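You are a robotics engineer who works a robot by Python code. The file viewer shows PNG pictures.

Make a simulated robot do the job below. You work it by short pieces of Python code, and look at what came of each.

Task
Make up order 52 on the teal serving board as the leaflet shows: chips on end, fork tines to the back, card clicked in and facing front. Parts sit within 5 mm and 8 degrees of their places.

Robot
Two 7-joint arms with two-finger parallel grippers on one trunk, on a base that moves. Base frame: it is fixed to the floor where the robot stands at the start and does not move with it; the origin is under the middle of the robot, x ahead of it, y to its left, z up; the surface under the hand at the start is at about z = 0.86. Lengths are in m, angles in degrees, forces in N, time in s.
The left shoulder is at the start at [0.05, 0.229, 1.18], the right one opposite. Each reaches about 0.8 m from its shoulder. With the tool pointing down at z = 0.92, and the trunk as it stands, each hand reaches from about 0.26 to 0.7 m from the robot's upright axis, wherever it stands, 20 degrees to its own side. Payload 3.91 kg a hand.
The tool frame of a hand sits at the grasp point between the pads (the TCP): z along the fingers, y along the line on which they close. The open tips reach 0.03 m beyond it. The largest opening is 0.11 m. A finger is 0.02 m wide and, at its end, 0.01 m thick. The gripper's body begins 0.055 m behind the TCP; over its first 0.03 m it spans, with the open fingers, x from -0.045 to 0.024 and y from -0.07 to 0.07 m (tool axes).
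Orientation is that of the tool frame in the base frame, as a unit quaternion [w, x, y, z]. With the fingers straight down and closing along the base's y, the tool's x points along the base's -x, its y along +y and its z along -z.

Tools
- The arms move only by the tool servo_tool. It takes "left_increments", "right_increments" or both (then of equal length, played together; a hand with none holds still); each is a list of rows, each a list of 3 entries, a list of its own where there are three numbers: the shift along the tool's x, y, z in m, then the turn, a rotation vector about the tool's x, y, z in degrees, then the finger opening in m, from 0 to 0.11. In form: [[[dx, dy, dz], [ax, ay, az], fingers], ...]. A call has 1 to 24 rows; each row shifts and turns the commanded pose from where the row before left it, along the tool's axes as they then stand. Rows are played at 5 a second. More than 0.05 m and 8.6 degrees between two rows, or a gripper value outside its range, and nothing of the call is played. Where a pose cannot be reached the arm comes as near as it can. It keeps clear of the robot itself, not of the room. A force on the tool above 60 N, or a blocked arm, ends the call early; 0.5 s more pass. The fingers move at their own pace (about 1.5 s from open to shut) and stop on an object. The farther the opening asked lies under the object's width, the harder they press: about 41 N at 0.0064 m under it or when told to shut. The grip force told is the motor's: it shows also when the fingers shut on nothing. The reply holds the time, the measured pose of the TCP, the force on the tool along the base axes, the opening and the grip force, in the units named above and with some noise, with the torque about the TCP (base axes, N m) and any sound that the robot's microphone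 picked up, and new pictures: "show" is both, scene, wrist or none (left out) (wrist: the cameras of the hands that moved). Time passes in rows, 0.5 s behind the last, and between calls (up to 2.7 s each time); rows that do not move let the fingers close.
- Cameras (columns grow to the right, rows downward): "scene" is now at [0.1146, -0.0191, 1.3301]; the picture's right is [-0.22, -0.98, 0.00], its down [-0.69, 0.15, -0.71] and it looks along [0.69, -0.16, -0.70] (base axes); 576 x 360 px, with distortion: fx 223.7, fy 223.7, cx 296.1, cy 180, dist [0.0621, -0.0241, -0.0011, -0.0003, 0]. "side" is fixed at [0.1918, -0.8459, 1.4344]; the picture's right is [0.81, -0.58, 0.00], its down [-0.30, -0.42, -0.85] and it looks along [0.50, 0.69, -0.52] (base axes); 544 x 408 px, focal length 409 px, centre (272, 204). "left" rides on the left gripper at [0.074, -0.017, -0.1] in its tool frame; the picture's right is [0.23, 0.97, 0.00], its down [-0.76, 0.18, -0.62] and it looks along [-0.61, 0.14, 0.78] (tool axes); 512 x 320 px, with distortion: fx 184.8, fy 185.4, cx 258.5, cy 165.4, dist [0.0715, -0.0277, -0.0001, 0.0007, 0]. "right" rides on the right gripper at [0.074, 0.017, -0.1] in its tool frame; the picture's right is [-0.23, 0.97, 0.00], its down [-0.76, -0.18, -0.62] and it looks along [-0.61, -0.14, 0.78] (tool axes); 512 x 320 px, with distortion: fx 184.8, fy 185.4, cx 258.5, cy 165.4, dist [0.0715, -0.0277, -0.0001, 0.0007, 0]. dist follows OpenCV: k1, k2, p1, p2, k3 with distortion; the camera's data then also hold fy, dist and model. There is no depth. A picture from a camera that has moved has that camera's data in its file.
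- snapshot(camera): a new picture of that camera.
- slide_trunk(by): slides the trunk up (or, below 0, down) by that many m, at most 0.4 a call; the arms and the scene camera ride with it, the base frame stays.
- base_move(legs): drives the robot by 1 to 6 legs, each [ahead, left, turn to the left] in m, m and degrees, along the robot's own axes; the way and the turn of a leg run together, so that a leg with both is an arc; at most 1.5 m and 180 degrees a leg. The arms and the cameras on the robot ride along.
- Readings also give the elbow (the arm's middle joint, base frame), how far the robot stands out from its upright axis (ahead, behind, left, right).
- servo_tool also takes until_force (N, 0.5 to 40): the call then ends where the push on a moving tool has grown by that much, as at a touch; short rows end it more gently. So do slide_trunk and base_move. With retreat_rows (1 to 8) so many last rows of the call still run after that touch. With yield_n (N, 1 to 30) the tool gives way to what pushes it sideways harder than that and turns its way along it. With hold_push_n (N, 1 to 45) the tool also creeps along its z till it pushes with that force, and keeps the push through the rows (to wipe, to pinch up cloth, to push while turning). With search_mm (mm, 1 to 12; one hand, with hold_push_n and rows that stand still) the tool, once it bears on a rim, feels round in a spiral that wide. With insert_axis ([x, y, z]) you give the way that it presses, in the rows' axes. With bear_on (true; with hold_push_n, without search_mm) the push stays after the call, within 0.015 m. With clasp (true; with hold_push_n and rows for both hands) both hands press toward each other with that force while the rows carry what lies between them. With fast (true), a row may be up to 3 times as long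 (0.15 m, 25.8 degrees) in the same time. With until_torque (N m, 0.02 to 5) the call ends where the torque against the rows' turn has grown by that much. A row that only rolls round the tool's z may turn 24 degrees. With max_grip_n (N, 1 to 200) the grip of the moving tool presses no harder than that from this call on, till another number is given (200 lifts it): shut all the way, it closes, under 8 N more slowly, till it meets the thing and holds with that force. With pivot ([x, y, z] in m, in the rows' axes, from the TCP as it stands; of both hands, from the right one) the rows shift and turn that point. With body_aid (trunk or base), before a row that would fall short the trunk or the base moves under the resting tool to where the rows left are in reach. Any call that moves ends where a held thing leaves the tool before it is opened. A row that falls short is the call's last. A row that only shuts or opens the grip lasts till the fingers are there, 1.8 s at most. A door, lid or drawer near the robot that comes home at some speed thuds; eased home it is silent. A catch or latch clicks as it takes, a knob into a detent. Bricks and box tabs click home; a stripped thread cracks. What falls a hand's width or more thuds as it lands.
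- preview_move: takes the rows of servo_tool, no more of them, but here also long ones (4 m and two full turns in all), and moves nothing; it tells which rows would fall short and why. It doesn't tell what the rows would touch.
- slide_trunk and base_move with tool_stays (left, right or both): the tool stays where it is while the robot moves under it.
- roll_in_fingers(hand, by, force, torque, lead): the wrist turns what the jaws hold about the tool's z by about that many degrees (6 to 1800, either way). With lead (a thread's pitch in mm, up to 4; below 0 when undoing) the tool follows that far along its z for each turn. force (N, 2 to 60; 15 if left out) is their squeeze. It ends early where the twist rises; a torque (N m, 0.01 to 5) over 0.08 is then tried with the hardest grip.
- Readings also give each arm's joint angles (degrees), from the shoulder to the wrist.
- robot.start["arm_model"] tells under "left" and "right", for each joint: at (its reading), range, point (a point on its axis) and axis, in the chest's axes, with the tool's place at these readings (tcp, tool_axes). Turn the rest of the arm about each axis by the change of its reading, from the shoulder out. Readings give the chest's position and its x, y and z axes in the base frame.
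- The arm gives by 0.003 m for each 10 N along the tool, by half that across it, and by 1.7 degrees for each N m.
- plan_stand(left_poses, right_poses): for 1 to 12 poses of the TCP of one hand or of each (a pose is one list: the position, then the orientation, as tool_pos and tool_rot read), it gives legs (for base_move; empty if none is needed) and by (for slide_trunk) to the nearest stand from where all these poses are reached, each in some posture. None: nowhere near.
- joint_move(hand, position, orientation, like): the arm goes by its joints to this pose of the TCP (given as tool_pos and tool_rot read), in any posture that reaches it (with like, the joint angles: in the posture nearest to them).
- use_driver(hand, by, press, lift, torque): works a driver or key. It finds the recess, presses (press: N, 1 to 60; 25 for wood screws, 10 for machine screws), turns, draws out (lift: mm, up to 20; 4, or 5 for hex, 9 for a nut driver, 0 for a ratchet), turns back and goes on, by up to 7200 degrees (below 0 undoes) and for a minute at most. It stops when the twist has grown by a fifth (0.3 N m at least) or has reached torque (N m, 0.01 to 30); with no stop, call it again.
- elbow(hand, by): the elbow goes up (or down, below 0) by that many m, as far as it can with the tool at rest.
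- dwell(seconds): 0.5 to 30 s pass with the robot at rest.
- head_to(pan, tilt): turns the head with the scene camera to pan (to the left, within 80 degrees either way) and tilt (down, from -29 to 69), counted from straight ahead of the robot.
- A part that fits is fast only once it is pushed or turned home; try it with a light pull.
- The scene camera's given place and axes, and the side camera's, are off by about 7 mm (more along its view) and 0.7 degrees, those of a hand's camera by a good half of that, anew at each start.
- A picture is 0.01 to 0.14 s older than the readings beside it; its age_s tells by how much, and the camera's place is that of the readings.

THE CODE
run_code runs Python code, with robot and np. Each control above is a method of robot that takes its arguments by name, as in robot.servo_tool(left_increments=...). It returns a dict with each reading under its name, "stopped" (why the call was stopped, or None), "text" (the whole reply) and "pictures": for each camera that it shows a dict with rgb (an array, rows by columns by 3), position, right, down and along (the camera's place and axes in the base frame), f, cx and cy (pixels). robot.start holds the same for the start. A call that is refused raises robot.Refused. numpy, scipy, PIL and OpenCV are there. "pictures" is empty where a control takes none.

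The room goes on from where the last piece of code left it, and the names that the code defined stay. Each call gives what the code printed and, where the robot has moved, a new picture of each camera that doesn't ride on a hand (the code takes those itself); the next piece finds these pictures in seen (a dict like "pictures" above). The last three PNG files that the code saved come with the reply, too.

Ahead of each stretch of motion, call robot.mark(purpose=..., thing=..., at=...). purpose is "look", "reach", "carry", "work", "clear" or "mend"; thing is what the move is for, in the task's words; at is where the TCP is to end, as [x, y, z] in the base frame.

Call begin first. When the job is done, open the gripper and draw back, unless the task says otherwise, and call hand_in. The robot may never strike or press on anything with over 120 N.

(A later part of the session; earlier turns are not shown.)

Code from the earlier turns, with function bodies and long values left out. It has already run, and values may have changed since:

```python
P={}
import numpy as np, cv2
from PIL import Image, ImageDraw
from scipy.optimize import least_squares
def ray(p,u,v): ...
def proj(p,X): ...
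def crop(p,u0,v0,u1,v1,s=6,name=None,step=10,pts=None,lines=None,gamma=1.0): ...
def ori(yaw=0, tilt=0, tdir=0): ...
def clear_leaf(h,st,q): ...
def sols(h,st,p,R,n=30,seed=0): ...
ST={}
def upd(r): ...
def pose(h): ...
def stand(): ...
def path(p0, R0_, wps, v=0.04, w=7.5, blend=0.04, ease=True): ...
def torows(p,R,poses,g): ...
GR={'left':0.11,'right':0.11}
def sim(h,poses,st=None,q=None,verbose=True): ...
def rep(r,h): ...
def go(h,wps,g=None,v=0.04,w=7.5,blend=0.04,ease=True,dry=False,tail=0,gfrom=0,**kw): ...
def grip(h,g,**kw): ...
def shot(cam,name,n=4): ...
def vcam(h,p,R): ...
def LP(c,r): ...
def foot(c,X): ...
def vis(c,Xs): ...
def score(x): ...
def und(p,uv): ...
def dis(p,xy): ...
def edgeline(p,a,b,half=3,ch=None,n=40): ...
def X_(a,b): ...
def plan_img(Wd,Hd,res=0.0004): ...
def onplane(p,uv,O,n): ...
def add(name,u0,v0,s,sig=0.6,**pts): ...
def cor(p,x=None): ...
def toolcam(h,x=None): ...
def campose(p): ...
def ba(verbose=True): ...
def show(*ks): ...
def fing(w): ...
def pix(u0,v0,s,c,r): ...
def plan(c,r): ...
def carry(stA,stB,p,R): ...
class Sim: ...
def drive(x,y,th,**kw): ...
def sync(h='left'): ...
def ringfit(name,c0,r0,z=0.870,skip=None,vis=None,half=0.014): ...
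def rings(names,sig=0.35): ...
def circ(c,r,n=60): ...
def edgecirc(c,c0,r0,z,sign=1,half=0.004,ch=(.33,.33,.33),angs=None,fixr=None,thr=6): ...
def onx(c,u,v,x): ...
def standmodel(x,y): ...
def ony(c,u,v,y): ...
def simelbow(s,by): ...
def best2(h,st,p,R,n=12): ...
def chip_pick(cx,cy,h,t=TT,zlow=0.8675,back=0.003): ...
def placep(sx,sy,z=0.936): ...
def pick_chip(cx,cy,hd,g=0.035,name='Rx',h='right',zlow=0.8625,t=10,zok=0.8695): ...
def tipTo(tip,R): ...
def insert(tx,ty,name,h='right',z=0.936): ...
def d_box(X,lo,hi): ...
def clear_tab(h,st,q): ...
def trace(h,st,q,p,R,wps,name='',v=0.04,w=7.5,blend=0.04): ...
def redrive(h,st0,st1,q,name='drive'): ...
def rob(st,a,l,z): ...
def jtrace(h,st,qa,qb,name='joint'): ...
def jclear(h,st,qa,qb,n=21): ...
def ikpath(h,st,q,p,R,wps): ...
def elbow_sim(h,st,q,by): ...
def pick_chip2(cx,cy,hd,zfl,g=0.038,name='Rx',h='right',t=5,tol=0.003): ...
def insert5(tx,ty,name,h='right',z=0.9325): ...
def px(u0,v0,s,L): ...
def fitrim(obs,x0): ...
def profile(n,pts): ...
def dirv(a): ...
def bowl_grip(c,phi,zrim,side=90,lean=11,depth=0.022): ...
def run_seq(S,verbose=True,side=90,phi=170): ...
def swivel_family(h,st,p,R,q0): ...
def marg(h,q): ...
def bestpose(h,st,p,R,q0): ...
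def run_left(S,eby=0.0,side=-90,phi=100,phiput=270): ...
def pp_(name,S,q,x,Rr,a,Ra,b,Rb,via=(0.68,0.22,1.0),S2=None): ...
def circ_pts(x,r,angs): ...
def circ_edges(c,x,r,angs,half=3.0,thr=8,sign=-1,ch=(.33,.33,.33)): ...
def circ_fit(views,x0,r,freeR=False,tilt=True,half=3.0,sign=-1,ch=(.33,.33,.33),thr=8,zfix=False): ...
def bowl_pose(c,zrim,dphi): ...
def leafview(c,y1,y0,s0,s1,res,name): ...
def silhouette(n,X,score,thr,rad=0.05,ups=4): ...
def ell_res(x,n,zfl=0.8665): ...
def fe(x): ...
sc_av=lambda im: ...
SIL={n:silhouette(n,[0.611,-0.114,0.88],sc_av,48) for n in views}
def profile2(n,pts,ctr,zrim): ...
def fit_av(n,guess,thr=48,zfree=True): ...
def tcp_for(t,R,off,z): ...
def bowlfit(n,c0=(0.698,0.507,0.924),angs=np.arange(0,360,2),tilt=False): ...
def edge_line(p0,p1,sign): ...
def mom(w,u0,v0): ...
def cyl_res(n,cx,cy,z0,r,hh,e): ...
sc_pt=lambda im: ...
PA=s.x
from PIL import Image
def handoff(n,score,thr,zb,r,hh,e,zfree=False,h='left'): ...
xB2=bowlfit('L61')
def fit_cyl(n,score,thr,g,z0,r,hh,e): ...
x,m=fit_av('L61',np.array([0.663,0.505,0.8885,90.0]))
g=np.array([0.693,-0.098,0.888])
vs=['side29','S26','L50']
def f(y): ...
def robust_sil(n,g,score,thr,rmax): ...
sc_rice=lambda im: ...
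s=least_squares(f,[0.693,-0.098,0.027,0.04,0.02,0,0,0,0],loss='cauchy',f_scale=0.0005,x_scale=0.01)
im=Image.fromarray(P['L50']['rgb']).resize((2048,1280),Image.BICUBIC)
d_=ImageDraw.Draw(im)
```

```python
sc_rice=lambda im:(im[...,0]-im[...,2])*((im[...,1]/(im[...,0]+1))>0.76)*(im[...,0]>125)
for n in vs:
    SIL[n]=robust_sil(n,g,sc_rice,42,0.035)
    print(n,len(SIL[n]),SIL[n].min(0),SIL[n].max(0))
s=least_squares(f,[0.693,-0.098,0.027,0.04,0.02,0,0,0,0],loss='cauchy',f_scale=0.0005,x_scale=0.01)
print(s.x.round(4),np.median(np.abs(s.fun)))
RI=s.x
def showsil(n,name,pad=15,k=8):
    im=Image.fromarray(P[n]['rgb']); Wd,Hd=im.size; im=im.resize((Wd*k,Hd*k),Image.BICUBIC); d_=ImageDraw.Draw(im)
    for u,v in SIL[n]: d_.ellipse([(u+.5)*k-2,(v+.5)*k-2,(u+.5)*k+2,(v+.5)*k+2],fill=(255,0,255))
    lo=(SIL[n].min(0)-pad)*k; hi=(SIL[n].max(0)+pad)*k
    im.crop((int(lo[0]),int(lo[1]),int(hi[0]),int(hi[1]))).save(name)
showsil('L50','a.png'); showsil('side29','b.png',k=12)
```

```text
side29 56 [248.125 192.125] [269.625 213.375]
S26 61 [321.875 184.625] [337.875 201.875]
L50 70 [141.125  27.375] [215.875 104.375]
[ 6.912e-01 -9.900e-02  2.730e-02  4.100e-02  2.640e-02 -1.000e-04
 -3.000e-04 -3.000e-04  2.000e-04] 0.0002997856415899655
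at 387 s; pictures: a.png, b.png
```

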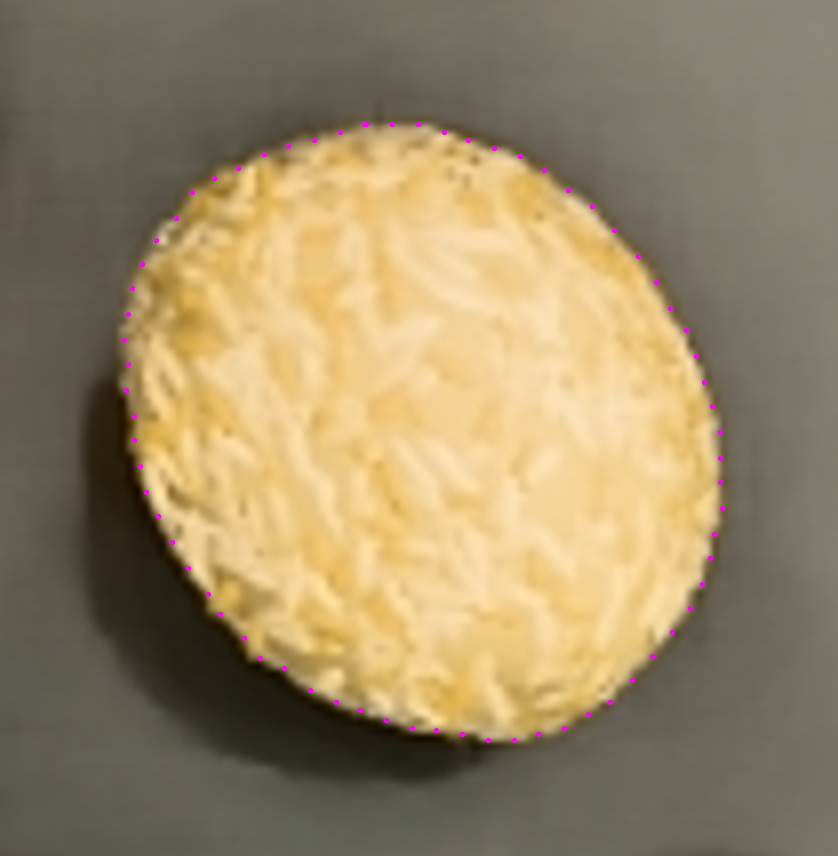

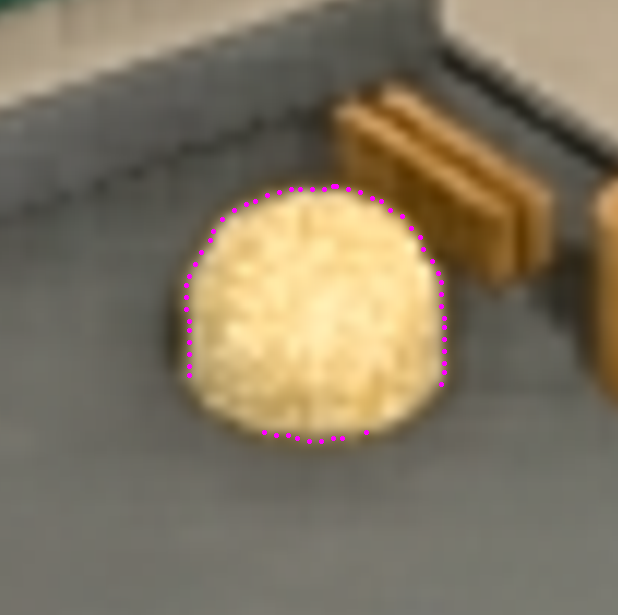

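```python
sync('left')
Rr_=ori(22,0,0)
wps=[(np.array([0.705,0.40,1.02]),None),(np.array([0.685,0.05,1.02]),None),(np.array([0.6912,-0.099,0.955]),Rr_)]
go('left',wps,g=0.072,dry=True)
go('left',wps+[(np.array([0.6912,-0.099,0.901]),Rr_)],g=0.072,dry=True)
```

```text
sim n 26 err 0.0001 marg 31 leaf 0.049 q [  70.   46.  -82.   76. -102.   80.  -83.] elbow [0.594 0.18  1.202]
every row is in reach
sim n 27 err 0.0000 marg 31 leaf 0.049 q [  65.   43.  -84.   70. -104.   74.  -85.] elbow [0.587 0.169 1.179]
every row is in reach
at 387 s; pictures: scene, side
```

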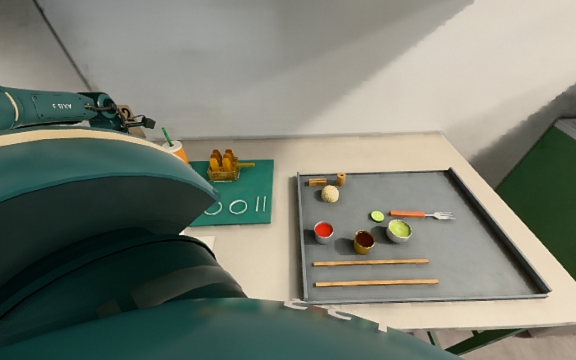

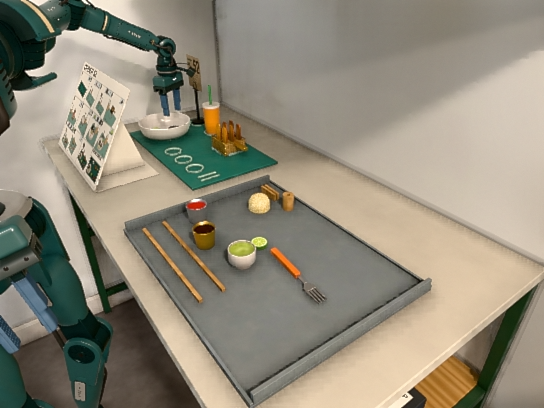

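```python
robot.mark(purpose='reach',thing='rice ball',at=[0.691,-0.099,0.901])
sync('left')
r=go('left',wps,g=0.072,v=0.045,w=8)
shot('left','L62',4)
x,m=fit_cyl('L62',sc_rice,42,[0.691,-0.099],0.8665,RI[2],RI[3],RI[4]); print(x,m)
Image.fromarray(P['L62']['rgb']).resize((1024,640)).save('a.png')
```

```text
t 392.3 left pos [ 0.6922 -0.098   0.9571] z [-0.001 -0.004 -1.   ] y [-0.377  0.926 -0.004] F [0.5, -1.0, -0.6] T [0.01, 0.01, 0.0] w 0.0722 gf 0.0
   q [69.9, 46.7, -82.2, 76.6, -101.6, 80.0, -83.6] elb [0.5939, 0.1816, 1.2041] leaf 0.058 stand [  0.096   0.05  -44.38    1.277] stop None ["left joints allow a turn about the tool's z of: [90.0, -260.0]", 'stops so far: 1, the hardest at 78 N']
   miss mm [1.  1.  2.1] deg 0.30
[ 0.69076217 -0.10061244] 0.0001827522856882799
at 392 s; pictures: scene, side, a.png
```

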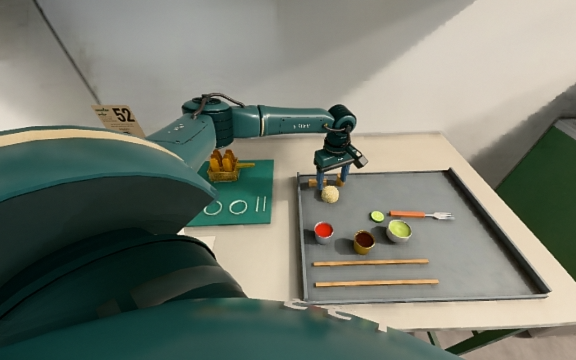

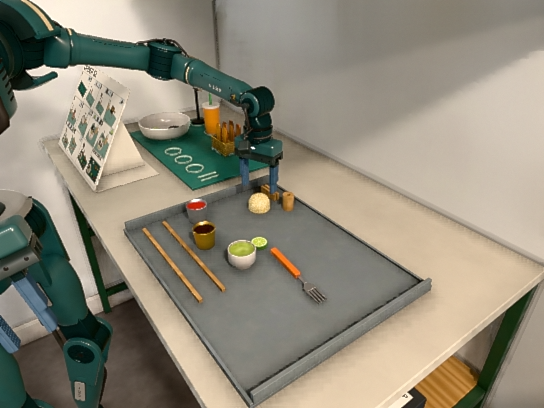

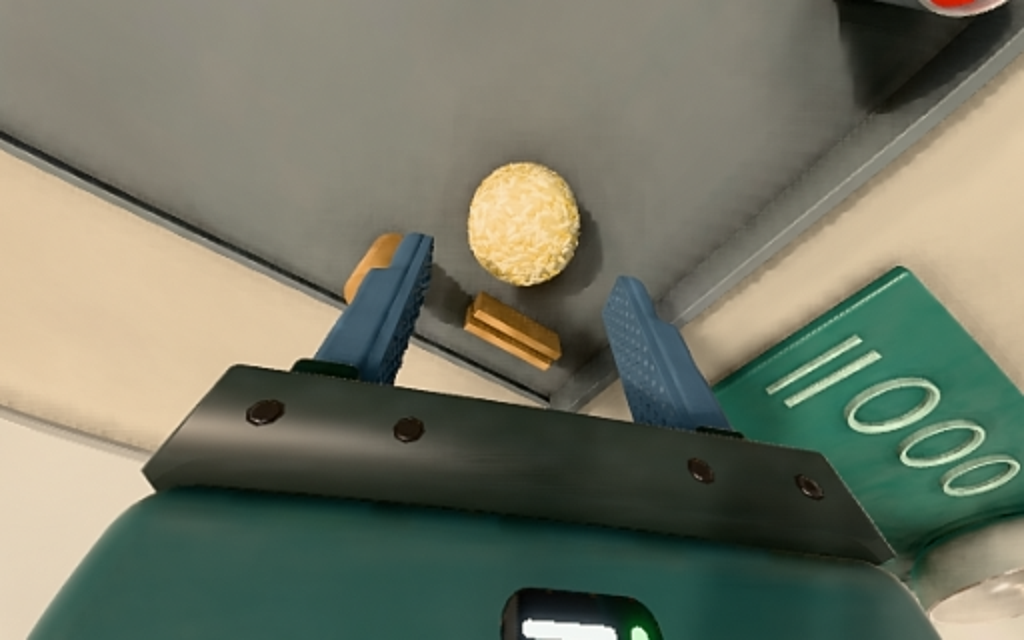

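```python
sync('left')
r=go('left',[(np.array([0.6908,-0.1003,0.9008]),Rr_)],v=0.02)
shot('left','L63',3)
x,m=fit_cyl('L63',sc_rice,42,[0.691,-0.099],0.8665,RI[2],RI[3],RI[4]); print(x,m, P['L63']['pose']['left'][1].T@(np.r_[x,0.8665]-P['L63']['pose']['left'][0]))
Image.fromarray(P['L63']['rgb']).resize((1024,640)).save('a.png')
```

```text
t 393.5 left pos [ 0.6925 -0.0988  0.9026] z [-0.001 -0.004 -1.   ] y [-0.379  0.925 -0.004] F [-1.1, 0.1, -0.2] T [0.02, 0.02, 0.02] w 0.0722 gf 0.0
   q [65.1, 43.5, -83.5, 70.6, -103.5, 73.8, -85.4] elb [0.5875, 0.169, 1.1796] leaf 0.048 stand [  0.096   0.05  -44.38    1.277] stop None ["left joints allow a turn about the tool's z of: [80.0, -260.0]", 'stops so far: 1, the hardest at 78 N']
   miss mm [1.7 1.5 1.8] deg 0.37
[ 0.69185215 -0.09825852] 0.0002697290255640923 [0.00029571 0.00087431 0.03609808]
at 394 s; pictures: scene, side, a.png
```

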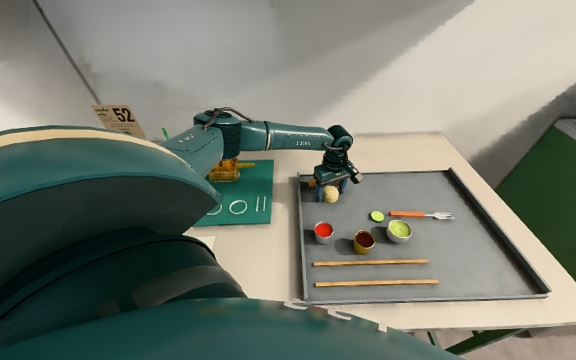

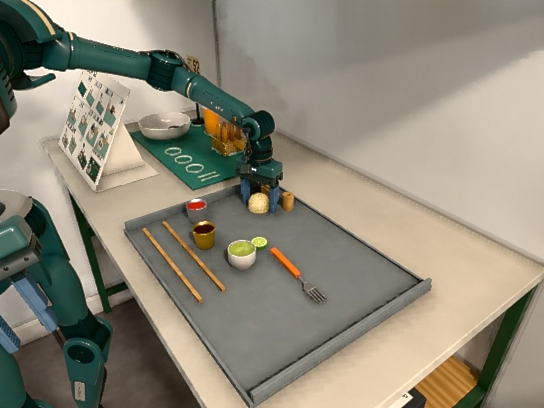

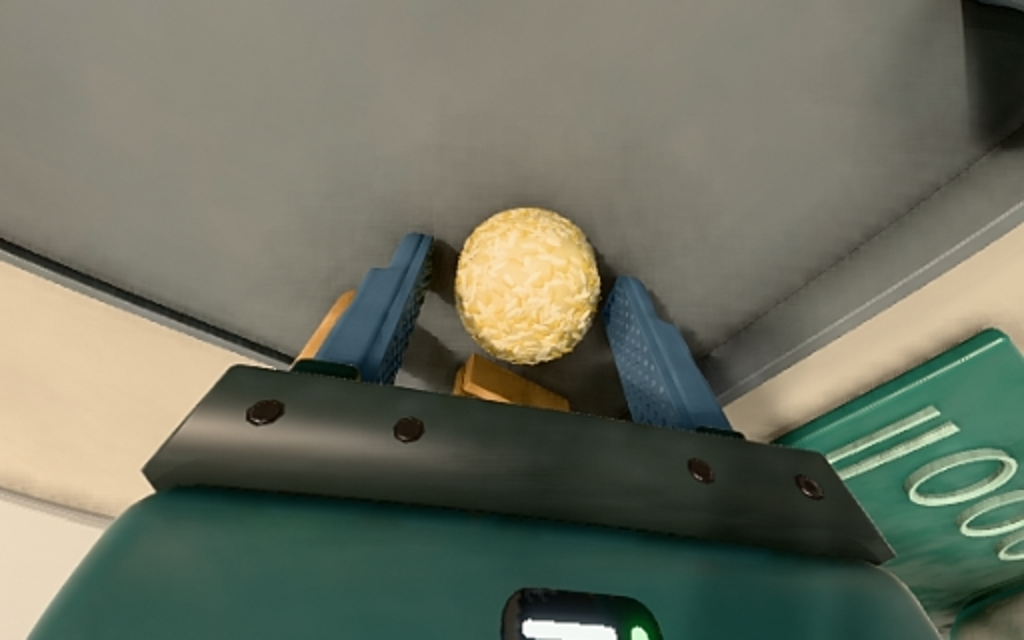

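```python
r=grip('left',0.0,max_grip_n=5)
if ST['left_gripper_force']<3:
    r=grip('left',0.0,max_grip_n=5)
shot('left','L64',3)
Image.fromarray(P['L64']['rgb']).resize((1024,640)).save('a.png')
print(handoff('L64',sc_rice,42,0.036,RI[2],RI[3],RI[4]))
```

```text
t 395.7 left pos [ 0.6925 -0.0988  0.9027] z [-0.001 -0.004 -1.   ] y [-0.379  0.925 -0.004] F [0.1, -0.8, 0.3] T [0.03, 0.02, 0.02] w 0.053 gf 5.1
   q [65.1, 43.5, -83.5, 70.7, -103.5, 73.8, -85.4] elb [0.5875, 0.169, 1.1796] leaf 0.048 stand [  0.096   0.05  -44.38    1.277] stop None ["left joints allow a turn about the tool's z of: [80.0, -260.0]", 'stops so far: 1, the hardest at 78 N']
(array([ 0.0002, -0.0006,  0.036 ]), np.float64(0.00053))
at 396 s; pictures: scene, side, a.png
```

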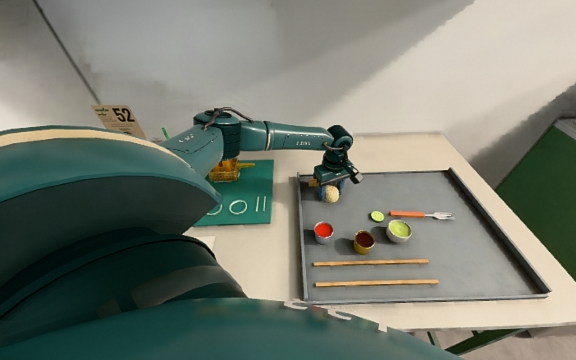

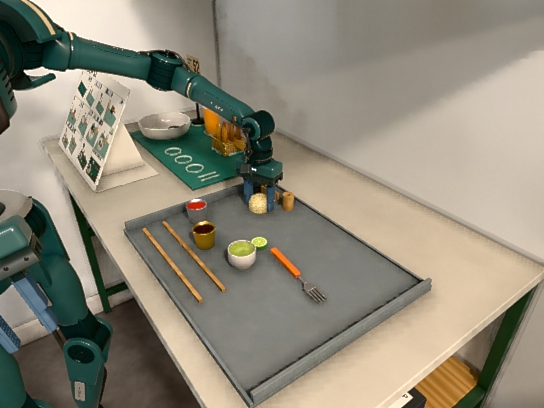

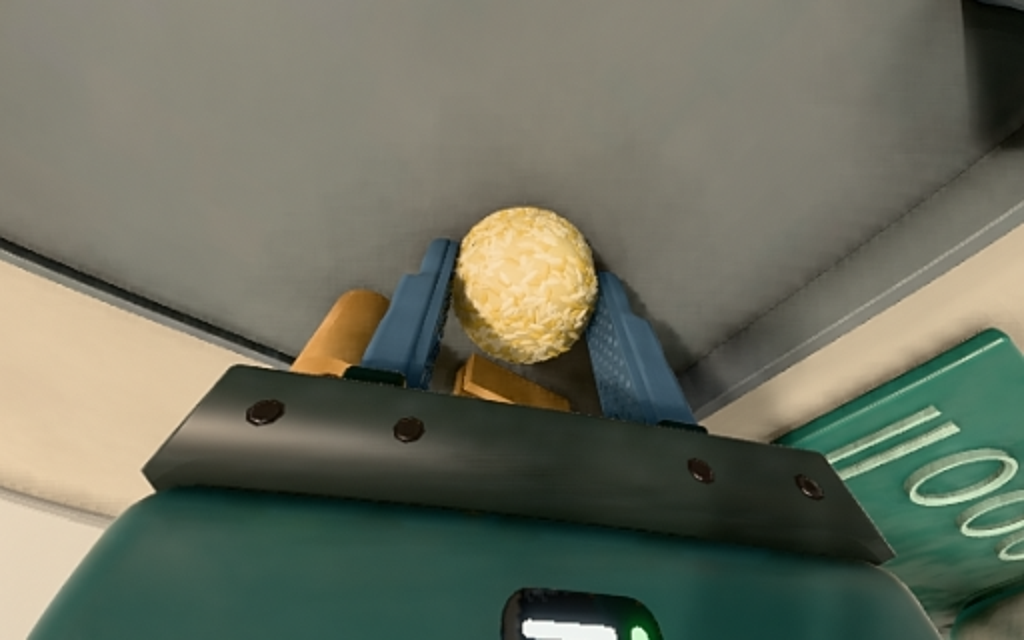

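```python
robot.mark(purpose='carry',thing='rice ball',at=[0.714,0.540,0.921])
sync('left')
p=np.array(ST['left_tool_pos'])
r=go('left',[(p+np.array([0,0,0.05]),Rr_)],v=0.025)
shot('left','L65',2)
o_,m_=handoff('L65',sc_rice,42,0.036,RI[2],RI[3],RI[4],True); print(o_,m_)
Rr2=ori(61,0,0)
if abs(ST['left_width']-0.053)<0.001 and abs(o_[2]-0.036)<0.003:
    sync('left')
    tgt=np.array([0.6985+0.0162,0.508+0.0318,0.968])
    wps=[(np.array([0.69,-0.04,1.02]),None),(np.array([0.69,0.25,1.03]),None),(np.array([0.708,0.50,1.02]),Rr2),(tgt,Rr2)]
    go('left',wps,dry=True)
```

```text
t 396.9 left pos [ 0.6934 -0.0993  0.9551] z [-0.001  0.006 -1.   ] y [-0.375  0.927  0.006] F [0.2, -0.5, -1.3] T [-0.02, 0.01, -0.01] w 0.053 gf 5.4
   q [71.0, 46.2, -84.1, 75.9, -100.9, 79.5, -83.4] elb [0.5941, 0.1767, 1.2038] leaf 0.061 stand [  0.098   0.05  -44.38    1.276] stop None ["left joints allow a turn about the tool's z of: [90.0, -260.0]", 'stops so far: 1, the hardest at 78 N']
   miss mm [ 0.8 -0.   3.1] deg 0.34
[ 0.0026 -0.0013  0.0376] 0.00065
sim n 19 err 0.0001 marg 30 leaf 0.060 q [  78.  106. -116.   52.  -62.   64. -136.] elbow [0.459 0.443 1.282]
every row is in reach
at 397 s; pictures: scene, side
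```

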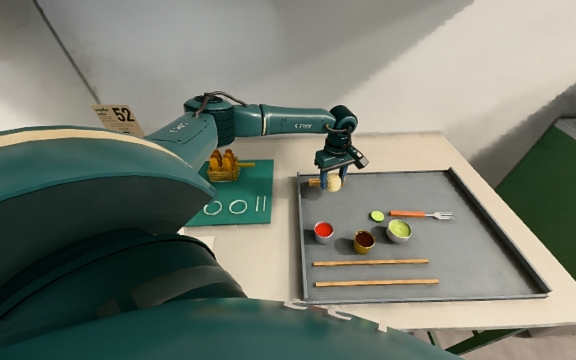

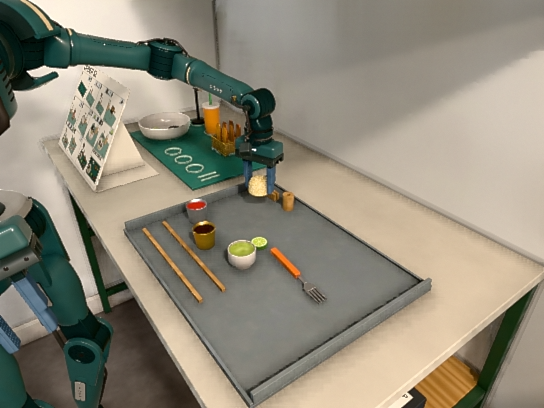

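```python
a_=P['L64']['rgb'][85:200,205:325]; b_=P['L65']['rgb'][85:200,205:325]
Image.fromarray(np.hstack([a_,b_])).resize((1200,575),Image.BICUBIC).save('b.png')
print(SIL['L64'].min(0),SIL['L64'].max(0),SIL['L65'].min(0),SIL['L65'].max(0))
if np.abs(SIL['L64'].min(0)-SIL['L65'].min(0)).max()<3:
    sync('left')
    r=go('left',wps)
    shot('left','L66',4)
    Image.fromarray(P['L66']['rgb']).resize((1024,640)).save('a.png')
    xB=bowlfit('L66')
```

```text
[227.875 102.875] [297.875 180.875] [227.875 101.875] [297.875 186.125]
t 398.8 left pos [0.6907 0.094  1.022 ] z [ 0.004 -0.001 -1.   ] y [-0.375  0.927 -0.003] F [-0.1, -0.9, -0.6] T [-0.01, 0.01, 0.01] w 0.0369 gf 0.1
   q [69.6, 82.3, -79.4, 103.1, -95.1, 80.9, -92.6] elb [0.5501, 0.355, 1.2606] leaf 0.067 stand [  0.097   0.049 -44.38    1.278] stop stopped in row 8 (left hand): the held thing left the tool; the commanded pose is now the measured one ["left joints allow a turn about the tool's z of: [80.0, -260.0]", 'stops so far: 1, the hardest at 78 N', 'stopped in row 8 (left hand): the held thing left the tool; the commanded pose is now the measured one']
   miss mm [ -24.  -445.8   54. ] deg 38.99
bowl [0.6986 0.5154 0.9237] [-0.  0.] [110] 0.3
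at 400 s; pictures: scene, side, b.png, a.png
```

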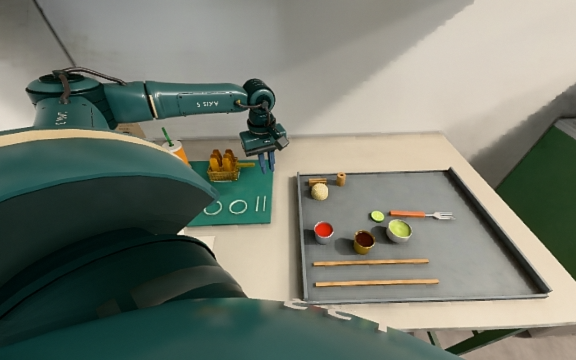

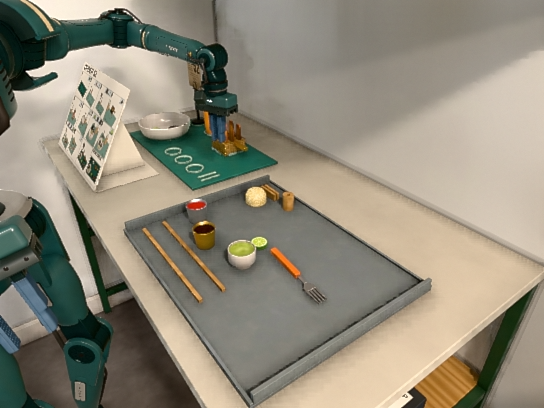

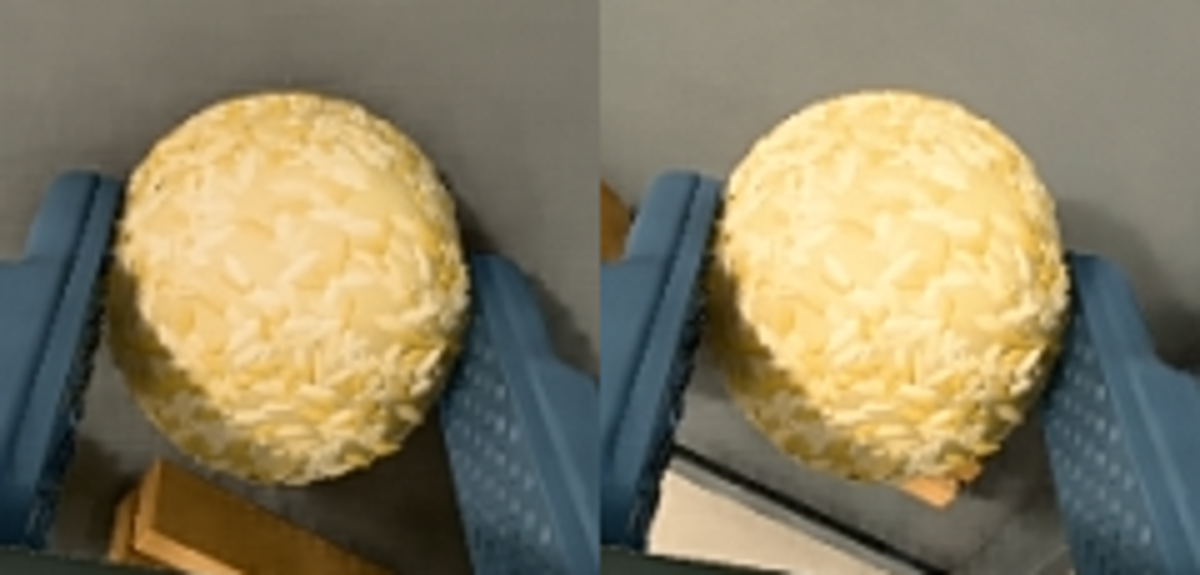

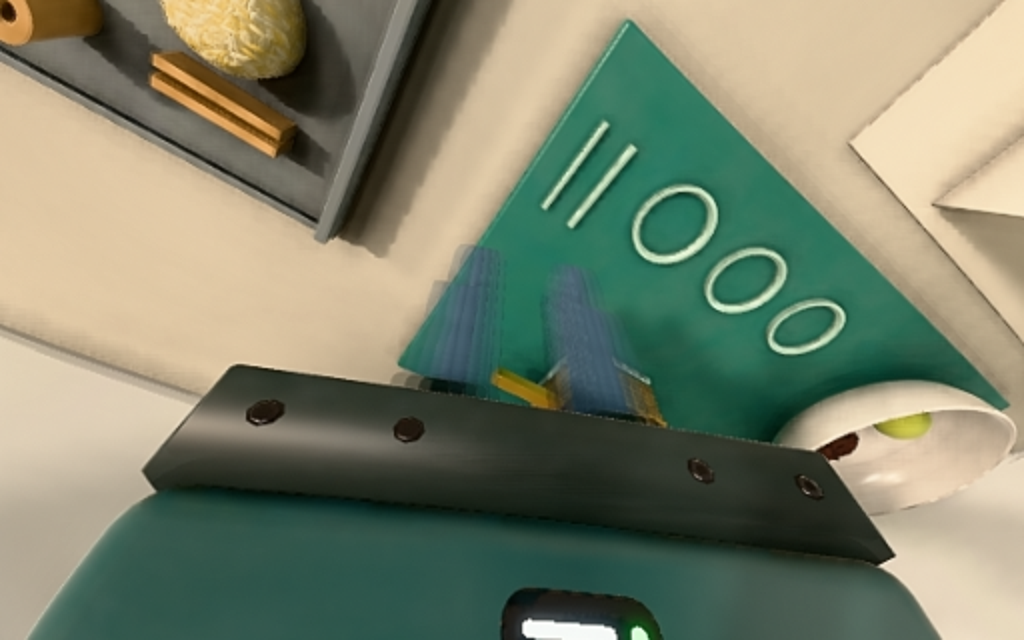

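```python
print(r['text'])
shot('side','side30',4); shot('scene','S27',4); shot('left','L67',4)
crop(P['side30'],235,170,305,225,12,'a.png')
crop(P['S27'],295,165,350,210,14,'b.png')
crop(P['L67'],40,0,200,90,6,'c.png')
```

```text
time_s: 398.8
left_tool_pos: [0.6907, 0.094, 1.022]
left_tool_rot: [0.002, -0.191, 0.982, -0.001]
left_wrist_force: [-0.1, -0.9, -0.6]
left_ft_torque: [-0.01, 0.01, 0.01]
left_width: 0.0369
left_gripper_force: 0.1
left_joint angles: [69.6, 82.3, -79.4, 103.1, -95.1, 80.9, -92.6]
left_elbow: [0.5501, 0.355, 1.2606]
right_tool_pos: [0.1518, -0.4226, 1.0843]
right_tool_rot: [-0.012, -0.642, 0.747, -0.175]
right_wrist_force: [0.3, -1.1, 0.5]
right_ft_torque: [0.03, -0.01, 0.02]
right_width: 0.0324
right_gripper_force: 0.1
right_joint angles: [51.4, 77.3, -52.2, 137.2, 65.9, -87.2, -69.4]
right_elbow: [-0.1818, -0.4131, 1.2337]
left joints allow a turn about the tool's z of: [80.0, -260.0]
trunk travel left (down, up): [-0.497, 0.006]
robot x, y, heading: [0.0988, 0.0481, -44.4]
stands out: [0.456, 0.295, 0.591, 0.595]
chest position: [0.0972, 0.0494, 1.2775]
chest axes: [[0.7147, -0.6994, -0.0018], [0.6994, 0.7147, 0.0008], [0.0008, -0.0018, 1.0]]
head pan, tilt: [42.0, 45.0]
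stops so far: 1, the hardest at 78 N
stopped in row 8 (left hand): the held thing left the tool; the commanded pose is now the measured one
at 401 s; pictures: a.png, b.png, c.png
```

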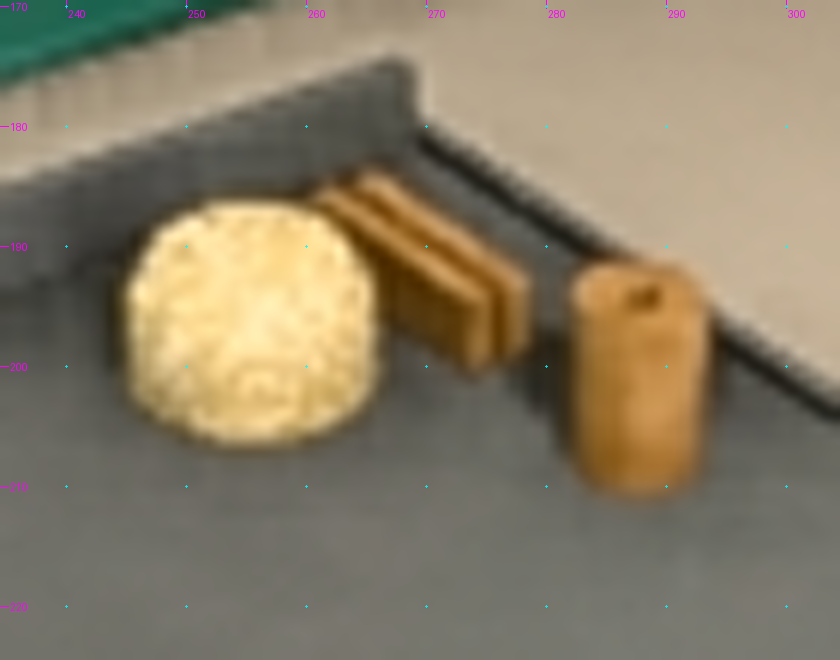

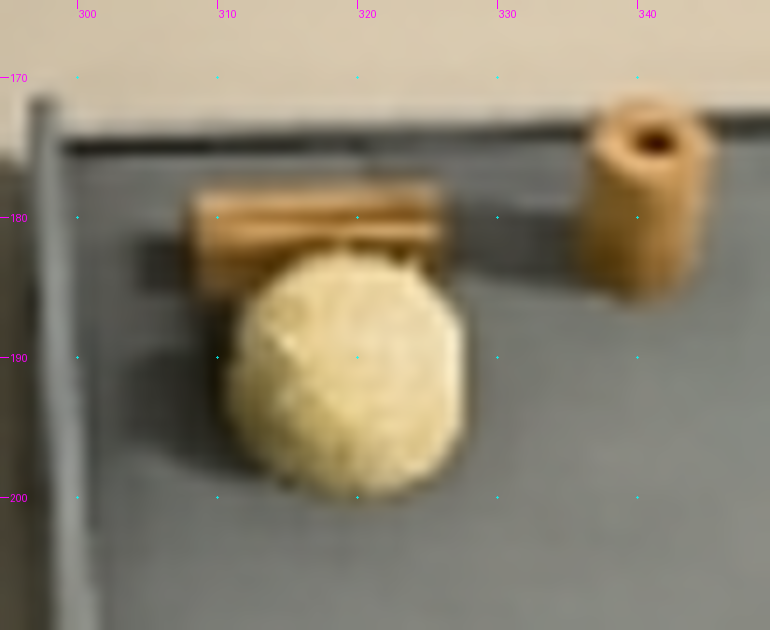

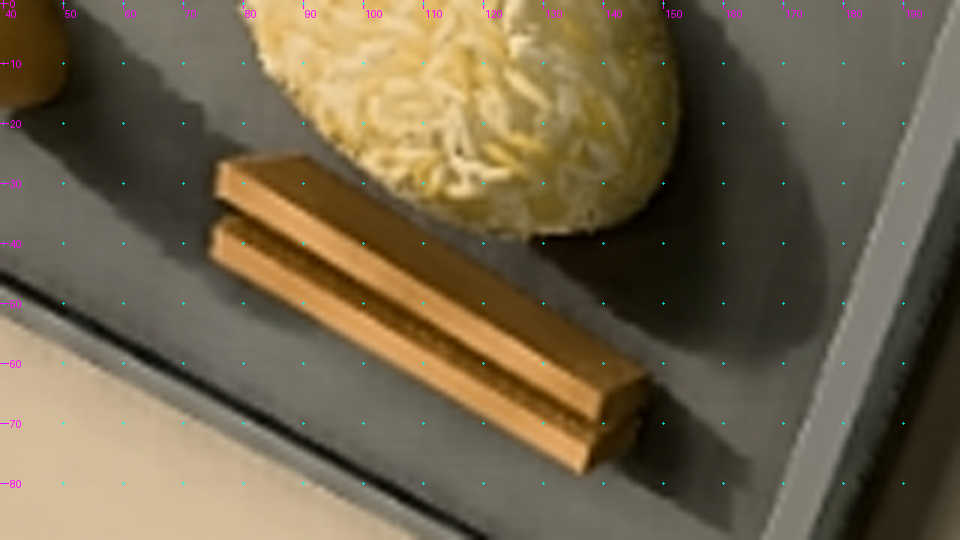

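```python
g=np.array([0.70,-0.066,0.888])
for n in ['side30','S27','L67']:
    try:
        SIL[n]=robust_sil(n,g,sc_rice,42,0.036)
        s=least_squares(lambda y:cyl_res(n,y[0],y[1],0.8665,RI[2],RI[3],RI[4]),g[:2],loss='cauchy',f_scale=0.0005,x_scale=0.01)
        print(n,len(SIL[n]),s.x.round(4),np.median(np.abs(s.fun)))
    except Exception as e: print(n,e)
print([k for k in P if k.startswith('L4') or k.startswith('L5')])
# pictures in which the rice was seen from low side
X=np.array([0.6912,-0.099,0.885])
for n in P:
    try:
        c=cor(n); uv=proj(c,X)[0]; d=X-np.array(c['position']); dist=np.linalg.norm(d)
        if 10<uv[0]<c['rgb'].shape[1]-10 and 10<uv[1]<c['rgb'].shape[0]-10 and d@np.array(c['along'])>0 and dist<0.5 and n[0] in 'LR':
            print(n,uv.round(),round(dist,3),'elev',round(np.degrees(np.arcsin(-d[2]/dist))))
    except Exception as e: pass
```

```text
side30 67 [ 0.7025 -0.0673] 0.00041865258721778334
S27 70 [ 0.7029 -0.0673] 0.0006099922394630555
numpy/_core/fromnumeric.py:3860: RuntimeWarning: Mean of empty slice.
  return _methods._mean(a, axis=axis, dtype=dtype,
numpy/_core/_methods.py:144: RuntimeWarning: invalid value encountered in scalar divide
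  ret = ret.dtype.type(ret / rcount)
L67 0 [ 0.7   -0.066] nan
['L4', 'L5', 'L40', 'L41', 'L42', 'L43', 'L44', 'L45', 'L46', 'L47', 'L48', 'L49', 'L50', 'L51', 'L52', 'L53', 'L54', 'L55', 'L56', 'L57', 'L58', 'L59']
L5 [222. 202.] 0.473 elev 39
L6 [225. 234.] 0.429 elev 31
L15 [220. 273.] 0.486 elev 21
L16 [225. 178.] 0.399 elev 46
L24 [318.  76.] 0.269 elev 69
L25 [331.  84.] 0.211 elev 65
L31 [208. 203.] 0.332 elev 38
L32 [196. 248.] 0.289 elev 26
L33 [162. 265.] 0.488 elev 22
L34 [152. 292.] 0.471 elev 16
L35 [166. 254.] 0.489 elev 24
R18 [344.  63.] 0.153 elev 59
R19 [365.  79.] 0.134 elev 52
R27 [156.  76.] 0.13 elev 59
R28 [338.  52.] 0.14 elev 62
R29 [342.  67.] 0.124 elev 59
R39 [153.  81.] 0.132 elev 57
R40 [338.  49.] 0.138 elev 62
R41 [348.  61.] 0.124 elev 59
R55 [279. 272.] 0.488 elev 17
R56 [274. 279.] 0.48 elev 15
R57 [275. 287.] 0.479 elev 14
L39 [266. 276.] 0.472 elev 23
L40 [271. 302.] 0.456 elev 18
L41 [269. 303.] 0.455 elev 18
L42 [273. 263.] 0.485 elev 27
L47 [173.  55.] 0.179 elev 67
L48 [140.  91.] 0.135 elev 56
L49 [141.  93.] 0.136 elev 56
L50 [179.  71.] 0.188 elev 66
L56 [171. 309.] 0.485 elev 14
L57 [185. 249.] 0.498 elev 26
L62 [262. 117.] 0.187 elev 66
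L63 [263. 147.] 0.139 elev 57
L64 [263. 147.] 0.139 elev 57
L65 [263. 119.] 0.185 elev 65
at 401 s; pictures: none, as the robot has not moved
```

```python
ims=[]
for n in ['L32','L6','L31','R28','R40','L48']:
    c=cor(n); uv=proj(c,X)[0]; dist=np.linalg.norm(X-np.array(c['position'])); hw=int(185*0.05/dist*1.4)
    u0,v0=int(uv[0]-hw),int(uv[1]-hw)
    ims.append(Image.fromarray(c['rgb']).crop((u0,v0,u0+2*hw,v0+2*hw)).resize((400,400),Image.BICUBIC))
W_=Image.new('RGB',(1200,800))
for i,im in enumerate(ims): W_.paste(im,((i%3)*400,(i//3)*400))
W_.save('a.png')
```

```text
at 401 s; pictures: a.png
```

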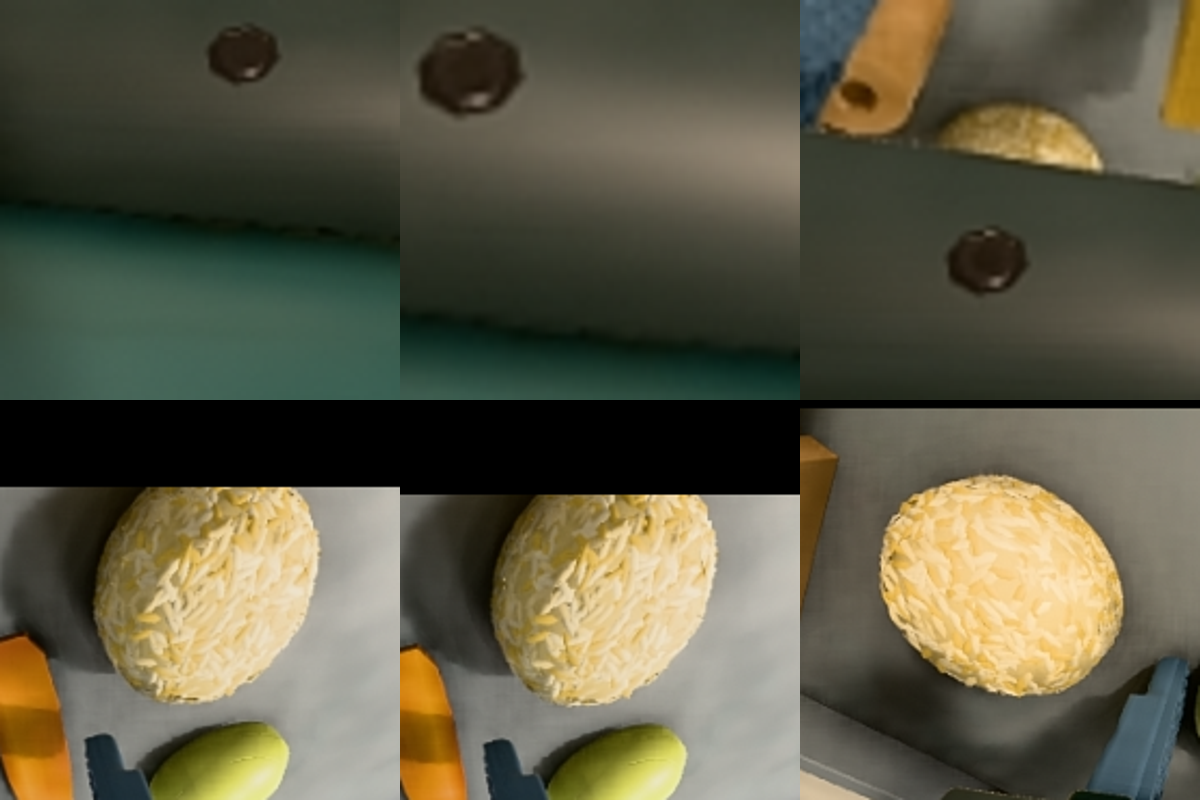

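```python
robot.mark(purpose='mend',thing='rice ball',at=[0.7027,-0.0673,0.8985])
GR['left']=0.07
sync('left')
Rr_=ori(15,0,0)
wps=[(np.array([0.70,-0.04,1.0]),Rr_),(np.array([0.7027,-0.0673,0.955]),Rr_)]
go('left',wps,g=0.07,dry=True)
r=go('left',wps,g=0.07,v=0.03,max_grip_n=14)
shot('left','L68',4)
x,m=fit_cyl('L68',sc_rice,42,[0.7027,-0.0673],0.8665,RI[2],RI[3],RI[4]); print(x,m)
Image.fromarray(P['L68']['rgb']).resize((1024,640)).save('a.png')
```

```text
sim n 7 err 0.0000 marg 31 leaf 0.050 q [  69.   52.  -82.   79. -101.   79.  -93.] elbow [0.594 0.207 1.205]
every row is in reach
t 402.8 left pos [ 0.7017 -0.0686  0.9543] z [-0.004 -0.003 -1.   ] y [-0.26   0.966 -0.001] F [0.0, -0.1, 0.4] T [0.0, -0.03, -0.02] w 0.0706 gf 0.0
   q [69.1, 51.2, -82.4, 78.9, -100.9, 78.9, -92.7] elb [0.5935, 0.2036, 1.2086] leaf 0.051 stand [  0.097   0.05  -44.38    1.278] stop None ["left joints allow a turn about the tool's z of: [80.0, -270.0]", 'stops so far: 1, the hardest at 78 N']
   miss mm [-1.  -1.3 -0.7] deg 0.26
[ 0.70329817 -0.06690033] 0.0002472953260883974
at 403 s; pictures: scene, side, a.png
```

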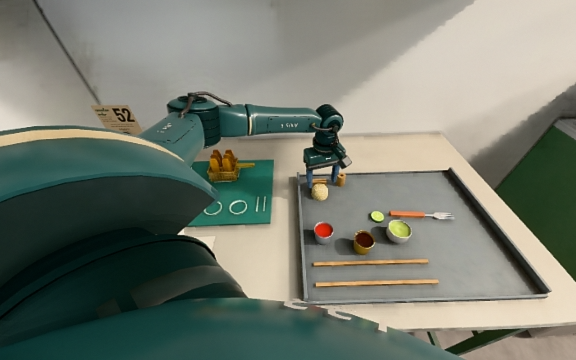

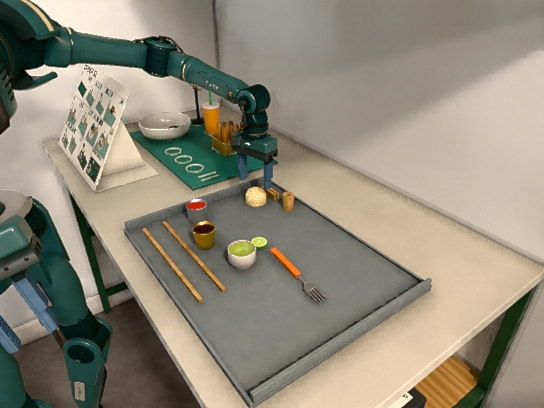

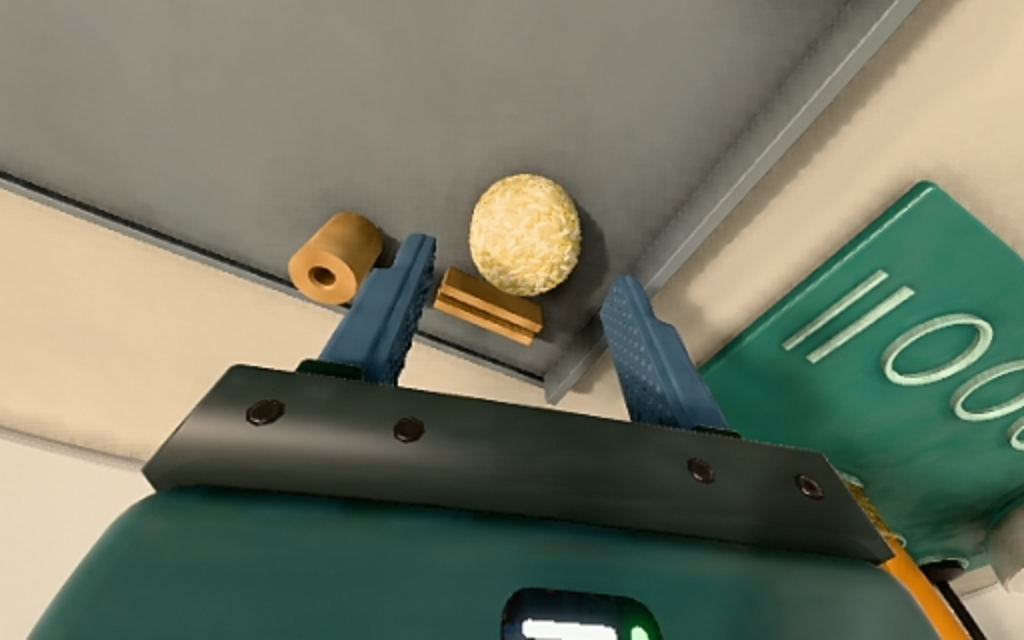

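```python
sync('left')
r=go('left',[(np.array([0.7030,-0.0671,0.905]),Rr_)],v=0.02)
sync('left')
r=go('left',[(np.array([0.7030,-0.0671,0.8982]),Rr_)],v=0.0025,ease=False,until_force=3)
shot('left','L69',3)
x,m=fit_cyl('L69',sc_rice,42,[0.703,-0.067],0.8665,RI[2],RI[3],RI[4]); print(x,m, P['L69']['pose']['left'][1].T@(np.r_[x,0.8665]-P['L69']['pose']['left'][0]))
Image.fromarray(P['L69']['rgb']).resize((1024,640)).save('a.png')
```

```text
t 404.1 left pos [ 0.7034 -0.066   0.9069] z [-0.004 -0.003 -1.   ] y [-0.26   0.966 -0.001] F [-0.5, -0.1, -0.3] T [-0.01, -0.01, 0.04] w 0.0706 gf 0.1
   q [64.7, 48.7, -83.5, 73.7, -102.4, 73.3, -94.7] elb [0.5905, 0.1952, 1.1851] leaf 0.040 stand [  0.097   0.05  -44.38    1.278] stop None ["left joints allow a turn about the tool's z of: [70.0, -270.0]", 'stops so far: 1, the hardest at 78 N']
   miss mm [0.4 1.1 1.9] deg 0.26
t 405.0 left pos [ 0.7022 -0.066   0.8991] z [ 0.004 -0.003 -1.   ] y [-0.26   0.966 -0.004] F [-0.3, 0.1, 0.2] T [0.02, -0.01, -0.01] w 0.0706 gf 0.0
   q [64.1, 48.7, -83.7, 73.6, -103.1, 72.2, -94.4] elb [0.5856, 0.1984, 1.185] leaf 0.038 stand [  0.097   0.05  -44.38    1.278] stop None ["left joints allow a turn about the tool's z of: [70.0, -270.0]", 'stops so far: 1, the hardest at 78 N']
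   miss mm [-0.8  1.1  0.9] deg 0.33
[ 0.7038456  -0.06643496] 0.00036204161851597846 [-0.00136382 -0.00070117  0.03260837]
at 405 s; pictures: scene, side, a.png
```

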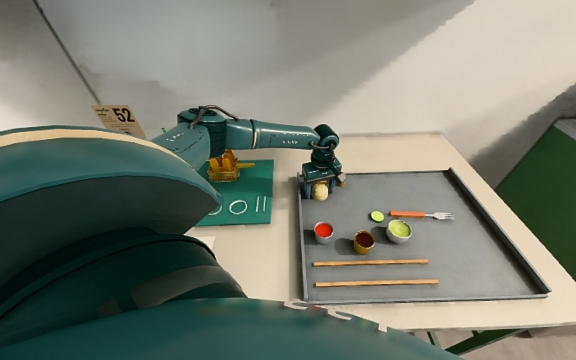

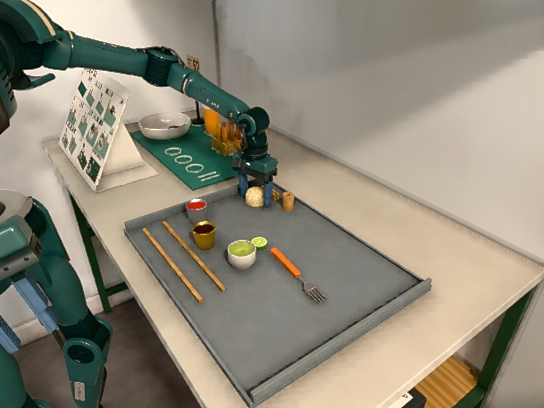

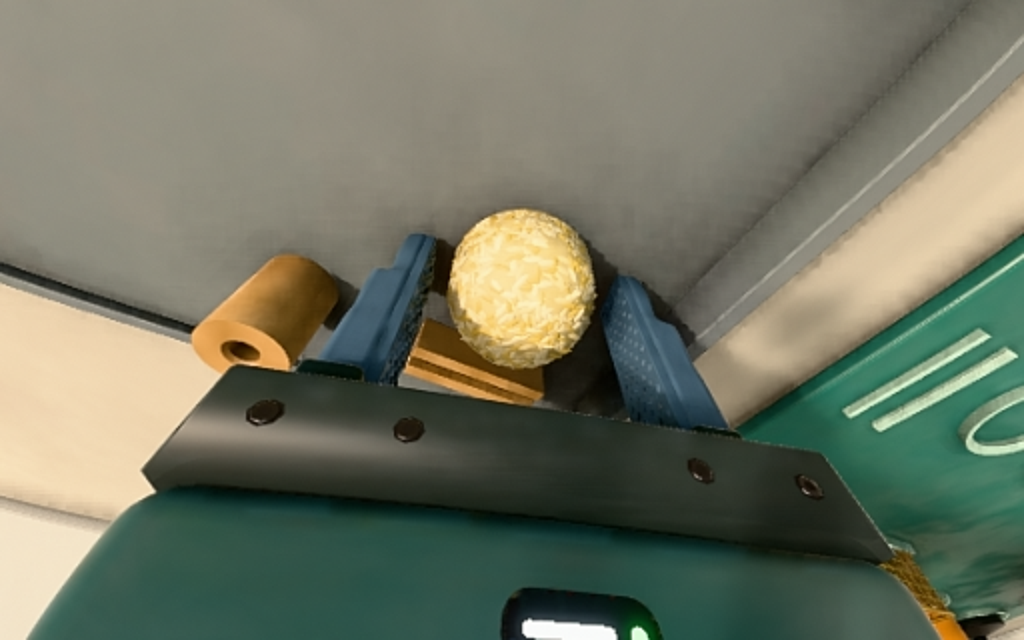

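```python
for n in ['L57','L58','L59','L60','L61','L62','L63','L64','L65','L68','L69']:
    p,R=P[n]['pose']['left']; c=cor(n)
    print(n,(R.T@(np.array(c['position'])-p)).round(4),(R.T@np.array(c['along'])).round(4),(R.T@np.array(c['right'])).round(4),'raw',(R.T@(np.array(P[n]['position'])-p)).round(4),(R.T@np.array(P[n]['along'])).round(4), P[n]['age_s'])
for n in ['L63','L64','L69']: print(n,SIL[n].min(0),SIL[n].max(0))
```

```text
L57 [ 0.0763 -0.0193 -0.0985] [-0.6114  0.1373  0.7793] [0.222  0.975  0.0024] raw [ 0.0758 -0.0173 -0.0994] [-0.6069  0.141   0.7821] 0.029
L58 [ 0.0753 -0.017  -0.099 ] [-0.6096  0.1373  0.7807] [0.2212 0.9752 0.0012] raw [ 0.0748 -0.015  -0.0999] [-0.6052  0.141   0.7836] 0.041
L59 [ 0.0742 -0.0196 -0.0986] [-0.6125  0.1394  0.7781] [0.2233 0.9747 0.0011] raw [ 0.0738 -0.0176 -0.0995] [-0.608   0.1432  0.7809] 0.043
L60 [ 0.075  -0.0176 -0.0987] [-0.6114  0.1349  0.7798] [0.2192 0.9757 0.0031] raw [ 0.0745 -0.0155 -0.0996] [-0.607   0.1385  0.7826] 0.026
L61 [ 0.0755 -0.0196 -0.0984] [-0.6111  0.1367  0.7796] [0.2225 0.9749 0.0034] raw [ 0.075  -0.0176 -0.0992] [-0.6067  0.1405  0.7824] 0.033
L62 [ 0.0753 -0.0205 -0.0986] [-0.6102  0.1373  0.7802] [0.221  0.9753 0.0012] raw [ 0.0748 -0.0185 -0.0994] [-0.6058  0.141   0.7831] 0.025
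L63 [ 0.0748 -0.0194 -0.0983] [-0.6121  0.1377  0.7787] [0.2212 0.9752 0.0013] raw [ 0.0743 -0.0174 -0.0991] [-0.6076  0.1415  0.7815] 0.044
L64 [ 0.0748 -0.0194 -0.0983] [-0.6123  0.1371  0.7786] [0.2211 0.9753 0.0021] raw [ 0.0743 -0.0174 -0.0991] [-0.6079  0.1408  0.7814] 0.048
L65 [ 0.0766 -0.0202 -0.0974] [-0.6105  0.1373  0.78  ] [0.2241 0.9746 0.0038] raw [ 0.0761 -0.0181 -0.0983] [-0.6061  0.141   0.7828] 0.017
L68 [ 0.0751 -0.0196 -0.0982] [-0.6111  0.1392  0.7792] [ 2.212e-01  9.752e-01 -8.000e-04] raw [ 0.0747 -0.0175 -0.0991] [-0.6067  0.1429  0.782 ] 0.018
L69 [ 0.0734 -0.0187 -0.0994] [-0.612   0.139   0.7786] [0.2229 0.9748 0.0012] raw [ 0.073  -0.0167 -0.1003] [-0.6075  0.1426  0.7814] 0.032
L63 [227.375 103.125] [299.375 181.125]
L64 [227.875 102.875] [297.875 180.875]
L69 [224.125 103.625] [296.125 183.125]
at 405 s; pictures: none, as the robot has not moved
```

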